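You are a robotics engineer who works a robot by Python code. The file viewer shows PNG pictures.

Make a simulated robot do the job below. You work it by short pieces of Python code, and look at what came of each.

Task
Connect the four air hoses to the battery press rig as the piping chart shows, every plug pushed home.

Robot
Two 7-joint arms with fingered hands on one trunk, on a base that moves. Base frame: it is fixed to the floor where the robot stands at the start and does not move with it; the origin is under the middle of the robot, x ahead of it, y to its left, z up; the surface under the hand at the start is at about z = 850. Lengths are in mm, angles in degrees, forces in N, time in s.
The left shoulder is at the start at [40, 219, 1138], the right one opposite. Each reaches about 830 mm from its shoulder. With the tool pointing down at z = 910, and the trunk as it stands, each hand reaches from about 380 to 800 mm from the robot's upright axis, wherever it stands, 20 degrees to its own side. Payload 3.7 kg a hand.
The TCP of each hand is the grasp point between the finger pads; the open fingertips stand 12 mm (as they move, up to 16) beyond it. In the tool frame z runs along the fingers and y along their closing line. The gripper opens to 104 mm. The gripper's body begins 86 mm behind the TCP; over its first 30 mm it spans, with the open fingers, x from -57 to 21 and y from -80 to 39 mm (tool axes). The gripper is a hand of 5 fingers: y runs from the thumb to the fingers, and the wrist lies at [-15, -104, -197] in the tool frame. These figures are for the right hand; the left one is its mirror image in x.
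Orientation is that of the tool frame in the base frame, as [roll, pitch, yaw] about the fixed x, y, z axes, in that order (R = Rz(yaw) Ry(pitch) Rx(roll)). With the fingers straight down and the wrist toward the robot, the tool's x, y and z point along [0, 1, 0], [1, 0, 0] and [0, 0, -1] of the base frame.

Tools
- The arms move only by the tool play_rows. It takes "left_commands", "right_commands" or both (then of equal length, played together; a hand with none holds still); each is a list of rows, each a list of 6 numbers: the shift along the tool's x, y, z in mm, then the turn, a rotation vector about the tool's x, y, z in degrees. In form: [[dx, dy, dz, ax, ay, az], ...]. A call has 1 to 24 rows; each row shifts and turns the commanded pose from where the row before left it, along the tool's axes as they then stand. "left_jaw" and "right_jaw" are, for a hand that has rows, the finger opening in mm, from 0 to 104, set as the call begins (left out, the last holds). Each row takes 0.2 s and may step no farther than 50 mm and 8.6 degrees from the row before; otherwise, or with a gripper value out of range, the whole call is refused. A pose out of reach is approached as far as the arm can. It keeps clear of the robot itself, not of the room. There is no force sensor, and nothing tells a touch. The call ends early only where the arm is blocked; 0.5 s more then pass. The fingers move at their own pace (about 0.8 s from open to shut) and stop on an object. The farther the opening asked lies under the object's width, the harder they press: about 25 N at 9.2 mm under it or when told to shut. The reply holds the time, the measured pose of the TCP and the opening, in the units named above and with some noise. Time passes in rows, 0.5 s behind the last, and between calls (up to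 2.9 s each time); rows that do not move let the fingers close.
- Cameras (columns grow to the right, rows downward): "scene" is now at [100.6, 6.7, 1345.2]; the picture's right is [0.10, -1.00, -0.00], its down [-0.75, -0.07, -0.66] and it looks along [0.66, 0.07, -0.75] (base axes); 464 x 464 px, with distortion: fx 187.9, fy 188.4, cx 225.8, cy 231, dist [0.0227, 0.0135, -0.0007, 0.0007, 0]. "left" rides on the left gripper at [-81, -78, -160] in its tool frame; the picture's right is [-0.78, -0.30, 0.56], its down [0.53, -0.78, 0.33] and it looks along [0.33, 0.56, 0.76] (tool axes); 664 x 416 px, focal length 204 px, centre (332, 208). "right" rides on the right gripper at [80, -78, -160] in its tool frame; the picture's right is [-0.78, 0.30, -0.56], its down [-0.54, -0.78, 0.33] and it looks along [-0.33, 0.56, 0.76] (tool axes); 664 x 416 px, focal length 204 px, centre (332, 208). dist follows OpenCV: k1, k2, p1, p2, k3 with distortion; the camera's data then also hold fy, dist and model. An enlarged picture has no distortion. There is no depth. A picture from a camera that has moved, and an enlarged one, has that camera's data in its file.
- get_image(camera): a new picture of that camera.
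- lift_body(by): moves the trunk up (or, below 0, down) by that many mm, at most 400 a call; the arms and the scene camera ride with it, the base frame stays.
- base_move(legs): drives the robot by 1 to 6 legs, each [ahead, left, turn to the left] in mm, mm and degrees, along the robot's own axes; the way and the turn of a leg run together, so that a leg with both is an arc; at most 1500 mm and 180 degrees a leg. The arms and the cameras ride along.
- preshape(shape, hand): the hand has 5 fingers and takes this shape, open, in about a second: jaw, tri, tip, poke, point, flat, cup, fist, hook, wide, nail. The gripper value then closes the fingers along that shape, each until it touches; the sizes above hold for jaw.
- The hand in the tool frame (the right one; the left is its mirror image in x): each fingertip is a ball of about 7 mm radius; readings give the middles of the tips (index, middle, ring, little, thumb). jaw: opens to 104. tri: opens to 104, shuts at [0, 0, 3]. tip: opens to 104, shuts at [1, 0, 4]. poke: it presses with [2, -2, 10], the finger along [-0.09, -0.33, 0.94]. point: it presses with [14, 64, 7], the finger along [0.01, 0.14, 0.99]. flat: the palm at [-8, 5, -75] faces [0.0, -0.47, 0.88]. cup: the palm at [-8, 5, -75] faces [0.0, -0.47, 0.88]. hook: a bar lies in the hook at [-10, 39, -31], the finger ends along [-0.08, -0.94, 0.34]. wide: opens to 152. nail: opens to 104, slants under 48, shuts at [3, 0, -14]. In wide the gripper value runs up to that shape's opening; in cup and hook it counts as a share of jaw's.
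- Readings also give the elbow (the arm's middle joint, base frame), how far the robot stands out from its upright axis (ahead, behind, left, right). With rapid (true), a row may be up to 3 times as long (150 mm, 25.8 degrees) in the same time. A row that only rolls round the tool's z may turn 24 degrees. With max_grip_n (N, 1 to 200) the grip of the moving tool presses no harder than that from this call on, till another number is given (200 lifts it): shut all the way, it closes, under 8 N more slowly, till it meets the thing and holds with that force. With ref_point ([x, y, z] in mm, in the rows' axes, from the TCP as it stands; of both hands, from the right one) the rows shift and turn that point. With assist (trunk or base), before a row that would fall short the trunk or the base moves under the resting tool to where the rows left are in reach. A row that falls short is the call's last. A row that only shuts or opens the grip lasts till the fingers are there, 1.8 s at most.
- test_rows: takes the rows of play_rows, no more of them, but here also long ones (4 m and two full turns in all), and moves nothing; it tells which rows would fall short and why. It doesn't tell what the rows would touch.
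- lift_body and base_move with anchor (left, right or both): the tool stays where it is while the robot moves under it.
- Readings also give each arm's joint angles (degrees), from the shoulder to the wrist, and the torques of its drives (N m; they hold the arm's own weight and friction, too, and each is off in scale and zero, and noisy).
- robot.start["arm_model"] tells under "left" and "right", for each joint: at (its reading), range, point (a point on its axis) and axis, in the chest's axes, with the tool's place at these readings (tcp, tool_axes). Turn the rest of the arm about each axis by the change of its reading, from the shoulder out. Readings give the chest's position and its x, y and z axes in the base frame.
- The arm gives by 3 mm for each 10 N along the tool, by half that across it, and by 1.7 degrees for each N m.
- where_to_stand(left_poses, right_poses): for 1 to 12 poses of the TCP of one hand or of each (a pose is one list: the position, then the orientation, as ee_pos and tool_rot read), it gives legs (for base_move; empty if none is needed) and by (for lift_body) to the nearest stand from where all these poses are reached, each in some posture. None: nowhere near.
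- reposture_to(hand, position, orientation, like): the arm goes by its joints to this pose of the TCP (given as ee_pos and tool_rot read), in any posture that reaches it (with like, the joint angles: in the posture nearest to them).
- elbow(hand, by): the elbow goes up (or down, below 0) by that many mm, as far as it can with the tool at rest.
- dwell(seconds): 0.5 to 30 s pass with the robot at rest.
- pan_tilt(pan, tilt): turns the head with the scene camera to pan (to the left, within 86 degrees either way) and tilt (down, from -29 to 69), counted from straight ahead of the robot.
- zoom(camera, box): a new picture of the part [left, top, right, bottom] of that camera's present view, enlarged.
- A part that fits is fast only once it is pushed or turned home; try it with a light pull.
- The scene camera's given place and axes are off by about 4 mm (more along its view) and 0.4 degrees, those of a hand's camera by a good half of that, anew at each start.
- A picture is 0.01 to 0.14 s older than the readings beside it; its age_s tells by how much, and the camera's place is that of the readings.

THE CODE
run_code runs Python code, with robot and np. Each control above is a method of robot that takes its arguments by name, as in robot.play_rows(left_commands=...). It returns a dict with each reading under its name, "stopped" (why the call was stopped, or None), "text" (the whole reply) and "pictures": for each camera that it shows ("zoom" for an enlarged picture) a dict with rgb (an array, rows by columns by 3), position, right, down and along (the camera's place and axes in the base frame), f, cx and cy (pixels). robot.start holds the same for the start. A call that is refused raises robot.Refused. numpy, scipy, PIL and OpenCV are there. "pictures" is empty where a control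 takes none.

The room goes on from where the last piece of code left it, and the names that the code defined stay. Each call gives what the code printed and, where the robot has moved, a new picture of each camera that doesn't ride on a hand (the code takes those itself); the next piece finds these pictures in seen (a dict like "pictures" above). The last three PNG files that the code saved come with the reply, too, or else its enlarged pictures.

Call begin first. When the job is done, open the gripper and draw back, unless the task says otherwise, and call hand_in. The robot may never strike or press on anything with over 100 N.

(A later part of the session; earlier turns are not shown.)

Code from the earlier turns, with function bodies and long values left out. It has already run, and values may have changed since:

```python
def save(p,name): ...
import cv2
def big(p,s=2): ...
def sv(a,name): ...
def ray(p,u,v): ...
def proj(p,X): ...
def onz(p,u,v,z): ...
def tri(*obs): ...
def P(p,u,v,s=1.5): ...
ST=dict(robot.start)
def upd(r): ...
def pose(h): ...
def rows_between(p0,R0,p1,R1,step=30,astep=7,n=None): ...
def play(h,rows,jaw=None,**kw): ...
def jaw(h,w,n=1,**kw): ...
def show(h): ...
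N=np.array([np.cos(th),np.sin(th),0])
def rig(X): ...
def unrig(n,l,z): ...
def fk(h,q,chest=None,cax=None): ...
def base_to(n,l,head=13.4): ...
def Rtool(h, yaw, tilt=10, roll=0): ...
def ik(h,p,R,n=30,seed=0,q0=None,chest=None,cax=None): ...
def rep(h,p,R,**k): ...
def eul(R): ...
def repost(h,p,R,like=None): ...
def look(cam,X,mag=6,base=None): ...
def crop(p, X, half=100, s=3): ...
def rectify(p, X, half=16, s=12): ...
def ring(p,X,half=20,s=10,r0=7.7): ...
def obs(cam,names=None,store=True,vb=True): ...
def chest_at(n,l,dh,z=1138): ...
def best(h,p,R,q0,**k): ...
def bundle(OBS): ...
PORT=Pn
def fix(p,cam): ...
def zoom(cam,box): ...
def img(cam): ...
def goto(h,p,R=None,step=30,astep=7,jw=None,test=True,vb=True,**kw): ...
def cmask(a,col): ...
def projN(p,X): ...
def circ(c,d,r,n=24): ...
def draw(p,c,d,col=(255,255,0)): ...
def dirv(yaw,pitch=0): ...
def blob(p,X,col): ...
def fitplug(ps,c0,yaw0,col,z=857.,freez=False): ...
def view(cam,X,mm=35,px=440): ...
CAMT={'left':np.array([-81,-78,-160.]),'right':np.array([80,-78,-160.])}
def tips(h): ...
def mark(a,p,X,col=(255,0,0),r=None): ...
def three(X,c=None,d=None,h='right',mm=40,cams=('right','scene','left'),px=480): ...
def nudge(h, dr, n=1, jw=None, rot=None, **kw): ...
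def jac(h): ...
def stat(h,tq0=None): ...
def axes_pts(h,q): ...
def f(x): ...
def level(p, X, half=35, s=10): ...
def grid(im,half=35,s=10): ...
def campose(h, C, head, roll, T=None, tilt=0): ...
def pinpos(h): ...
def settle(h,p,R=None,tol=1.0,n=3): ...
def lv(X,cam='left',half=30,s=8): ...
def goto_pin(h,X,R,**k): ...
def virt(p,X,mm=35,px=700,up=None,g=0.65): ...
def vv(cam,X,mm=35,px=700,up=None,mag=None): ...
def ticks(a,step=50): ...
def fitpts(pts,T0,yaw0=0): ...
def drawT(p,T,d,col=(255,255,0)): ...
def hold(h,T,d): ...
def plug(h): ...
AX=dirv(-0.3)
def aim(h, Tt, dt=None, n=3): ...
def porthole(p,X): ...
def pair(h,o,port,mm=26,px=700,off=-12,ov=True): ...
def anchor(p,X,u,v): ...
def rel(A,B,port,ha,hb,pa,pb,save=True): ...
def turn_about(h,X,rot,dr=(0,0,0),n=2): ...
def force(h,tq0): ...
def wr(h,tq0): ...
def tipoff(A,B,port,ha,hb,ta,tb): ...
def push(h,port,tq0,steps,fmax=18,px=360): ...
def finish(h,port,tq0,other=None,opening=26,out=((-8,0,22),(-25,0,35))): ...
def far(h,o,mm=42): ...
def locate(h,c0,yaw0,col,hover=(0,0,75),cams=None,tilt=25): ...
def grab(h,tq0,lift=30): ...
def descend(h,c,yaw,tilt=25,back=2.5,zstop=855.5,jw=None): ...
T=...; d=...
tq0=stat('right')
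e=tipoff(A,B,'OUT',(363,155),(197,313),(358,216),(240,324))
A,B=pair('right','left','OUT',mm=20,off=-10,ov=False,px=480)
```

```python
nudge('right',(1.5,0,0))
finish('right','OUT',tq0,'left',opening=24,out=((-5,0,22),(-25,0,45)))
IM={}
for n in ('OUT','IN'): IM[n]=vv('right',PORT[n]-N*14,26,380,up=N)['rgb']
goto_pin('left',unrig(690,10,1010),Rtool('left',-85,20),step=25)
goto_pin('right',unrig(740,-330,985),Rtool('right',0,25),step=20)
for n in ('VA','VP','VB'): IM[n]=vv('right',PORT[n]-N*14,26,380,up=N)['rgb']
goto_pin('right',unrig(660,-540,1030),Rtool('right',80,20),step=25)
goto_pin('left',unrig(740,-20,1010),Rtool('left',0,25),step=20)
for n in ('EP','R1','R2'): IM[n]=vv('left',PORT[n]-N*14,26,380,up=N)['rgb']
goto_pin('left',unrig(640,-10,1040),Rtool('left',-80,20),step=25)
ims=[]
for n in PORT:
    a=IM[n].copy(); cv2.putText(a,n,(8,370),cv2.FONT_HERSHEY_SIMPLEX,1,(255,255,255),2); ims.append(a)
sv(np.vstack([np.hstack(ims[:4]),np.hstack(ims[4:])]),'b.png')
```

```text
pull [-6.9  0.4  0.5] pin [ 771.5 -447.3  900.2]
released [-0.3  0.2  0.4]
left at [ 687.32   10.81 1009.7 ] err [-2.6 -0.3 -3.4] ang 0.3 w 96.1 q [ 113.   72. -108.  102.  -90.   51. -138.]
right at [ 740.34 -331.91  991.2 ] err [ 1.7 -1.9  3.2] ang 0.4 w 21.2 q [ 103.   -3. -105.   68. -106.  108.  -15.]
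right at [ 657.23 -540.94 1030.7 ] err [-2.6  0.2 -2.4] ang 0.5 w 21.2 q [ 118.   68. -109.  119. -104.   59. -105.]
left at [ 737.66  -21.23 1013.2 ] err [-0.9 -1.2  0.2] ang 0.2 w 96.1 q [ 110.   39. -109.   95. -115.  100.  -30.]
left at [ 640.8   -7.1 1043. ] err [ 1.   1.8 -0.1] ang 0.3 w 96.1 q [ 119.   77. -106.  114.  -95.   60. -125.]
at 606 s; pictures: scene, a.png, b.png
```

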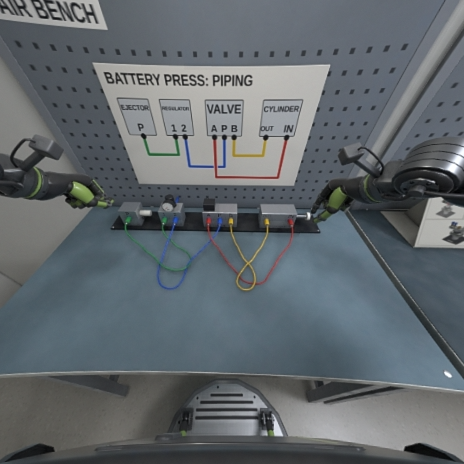

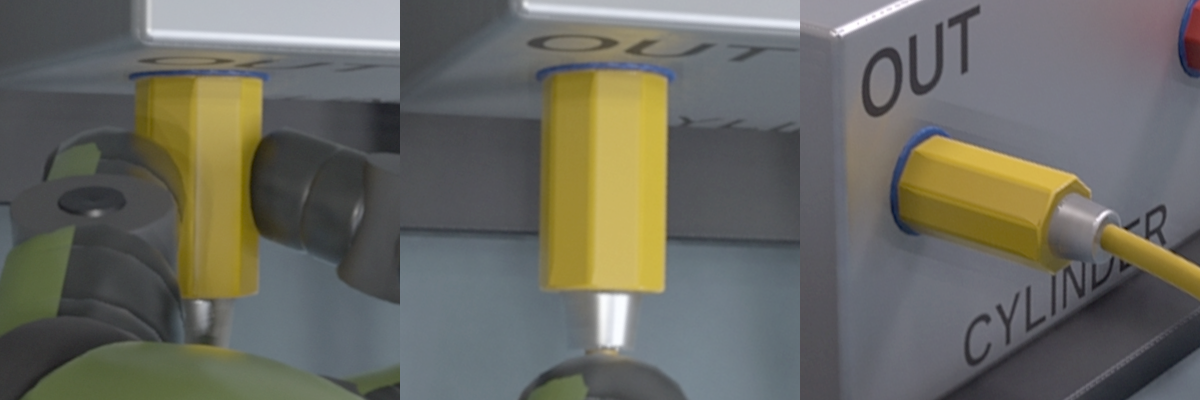

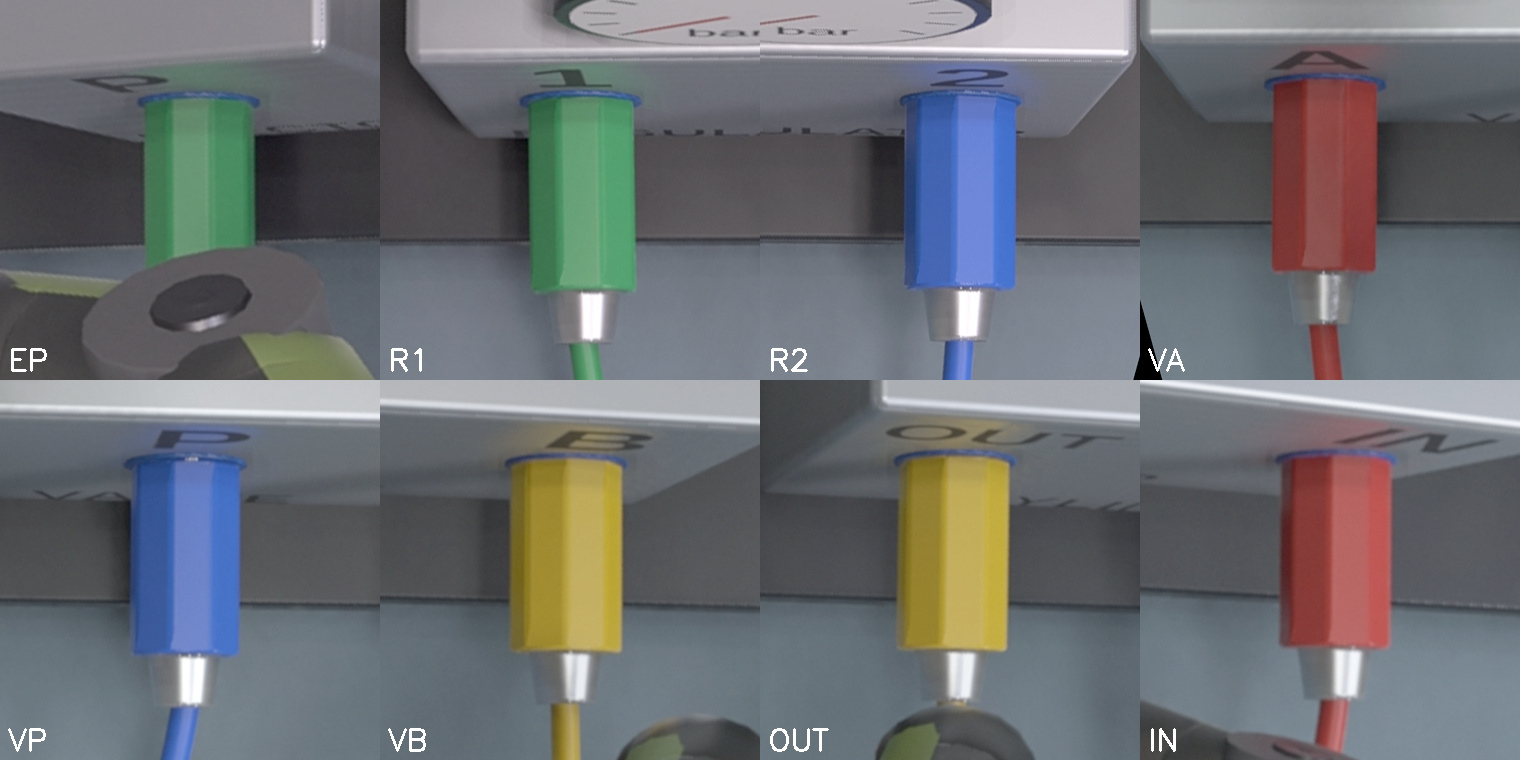

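```python
R=Rtool('right',0,25,20); C=PORT['VP']+unrig(-14,0,245); p=C-R@CAMT['right']; print(rig(p))
goto_pin('right',unrig(700,-400,1000),Rtool('right',35,25,10),step=25)
goto('right',p,R,step=20)
a=vv('right',PORT['VP']-N*12,56,1100,up=N)
b=[vv('right',PORT[n]-N*4,12,366,up=N)['rgb'] for n in ('VA','VP','VB')]
sv(np.vstack([a['rgb'][300:880,:1098],np.hstack(b)]),'a.png')
```

```text
[ 768.33 -293.24  947.72]
right at [ 699.01 -400.09 1005.5 ] err [-0.1  1.1  2.6] ang 0.4 w 21.2 q [ 113.   29. -107.  107. -109.   83.  -34.]
right at [ 769.09 -293.63  946.1 ] err [ 0.8 -0.4 -1.6] ang 0.2 w 21.2 q [ 100.   -0. -105.   64. -101.   90.  -12.]
at 610 s; pictures: scene, a.png
```

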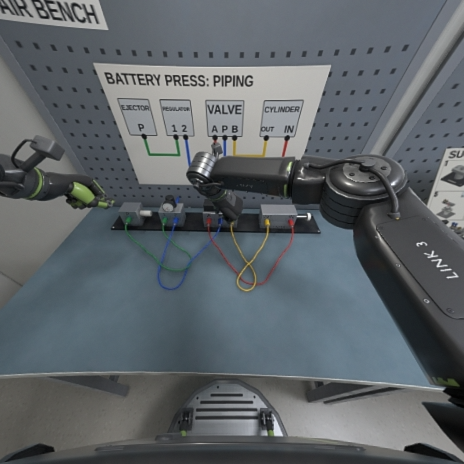

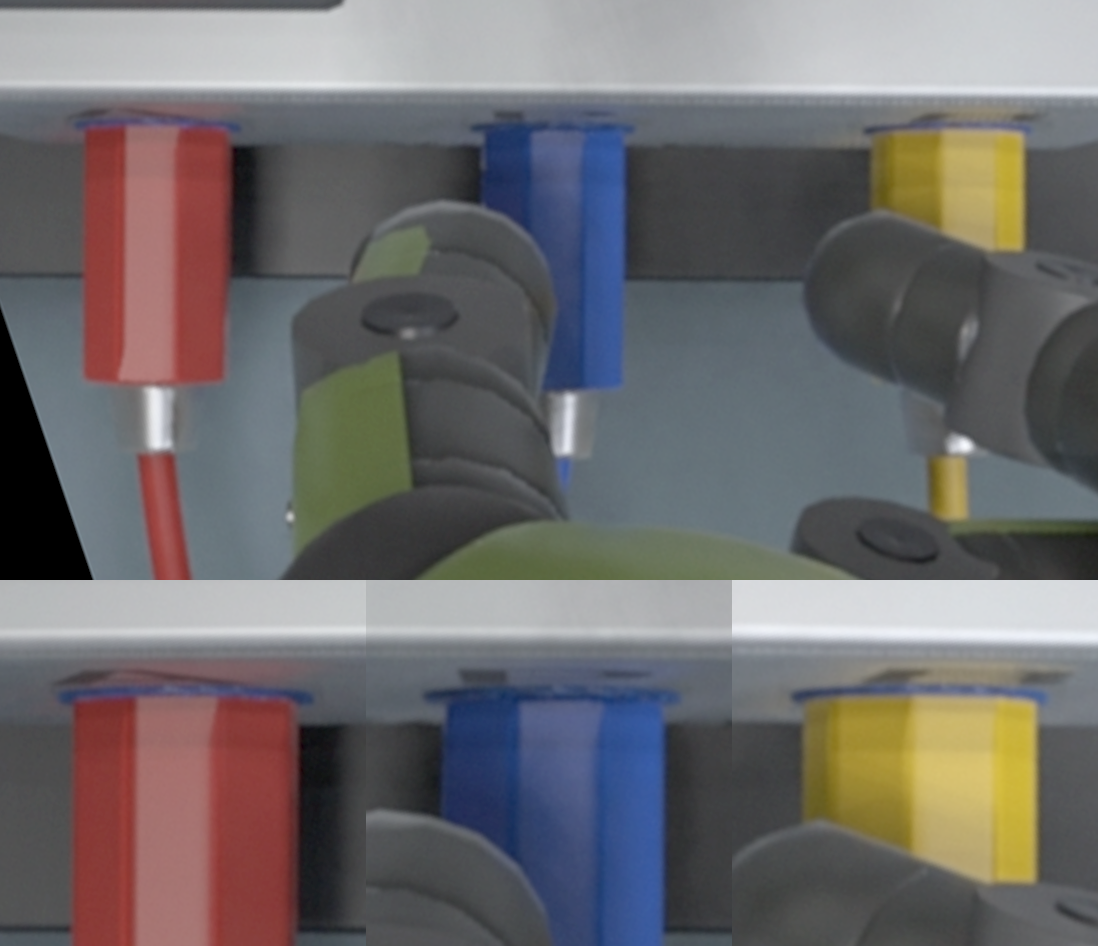

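```python
nudge('right',(-40,-10,45),n=4)
goto_pin('right',unrig(690,-430,1020),Rtool('right',45,25),step=25)
goto_pin('right',unrig(640,-620,1070),Rtool('right',80,20),step=25)
goto_pin('left',unrig(620,60,1070),Rtool('left',-80,20),step=25)
upd(robot.base_move(legs=[[-130,0,0]]))
upd(robot.preshape(shape='jaw',hand='left')); upd(robot.preshape(shape='jaw',hand='right'))
upd(robot.play_rows(left_commands=[[0]*6]*4,right_commands=[[0]*6]*4,left_jaw=104,right_jaw=104))
upd(robot.dwell(seconds=3))
print(rig(pose('left')[0]),rig(pose('right')[0]),ST['left_grip_width'],ST['right_grip_width'])
sv(big(zoom('scene',[105,55,335,275]),2.4),'a.png')
```

```text
right at [ 689.33 -430.78 1023.7 ] err [0.3 0.2 0.7] ang 0.1 w 21.2 q [ 117.   36. -110.  116. -116.   82.  -43.]
right at [ 638.84 -623.32 1070.5 ] err [-1.  -2.2 -2.6] ang 0.2 w 21.2 q [ 127.   79. -108.  115.  -93.   65. -124.]
left at [ 618.31   60.76 1075.6 ] err [-1.5 -0.4  2.5] ang 0.2 w 96.1 q [ 124.   84. -104.  108.  -87.   67. -139.]
[ 486.99   57.1  1074.3 ] [ 506.37 -626.2  1070.1 ] 96.3 95.1
at 625 s; pictures: scene, a.png
```

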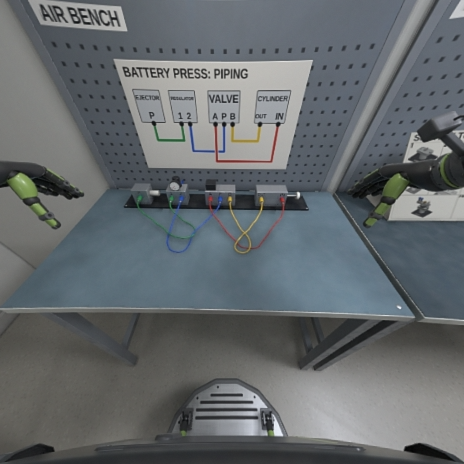

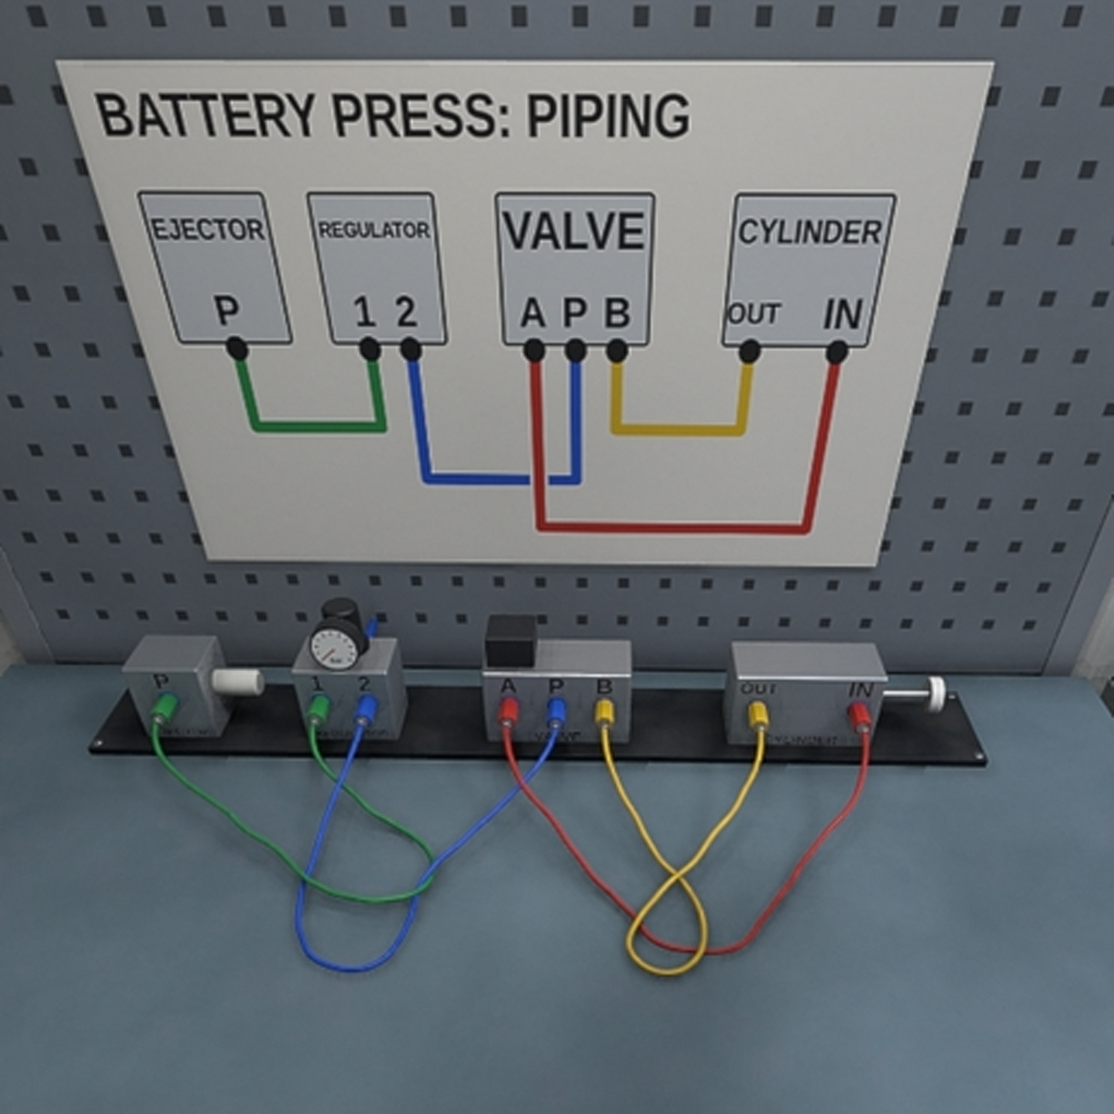

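Request:
hand_in()

```text
Handed in.
```

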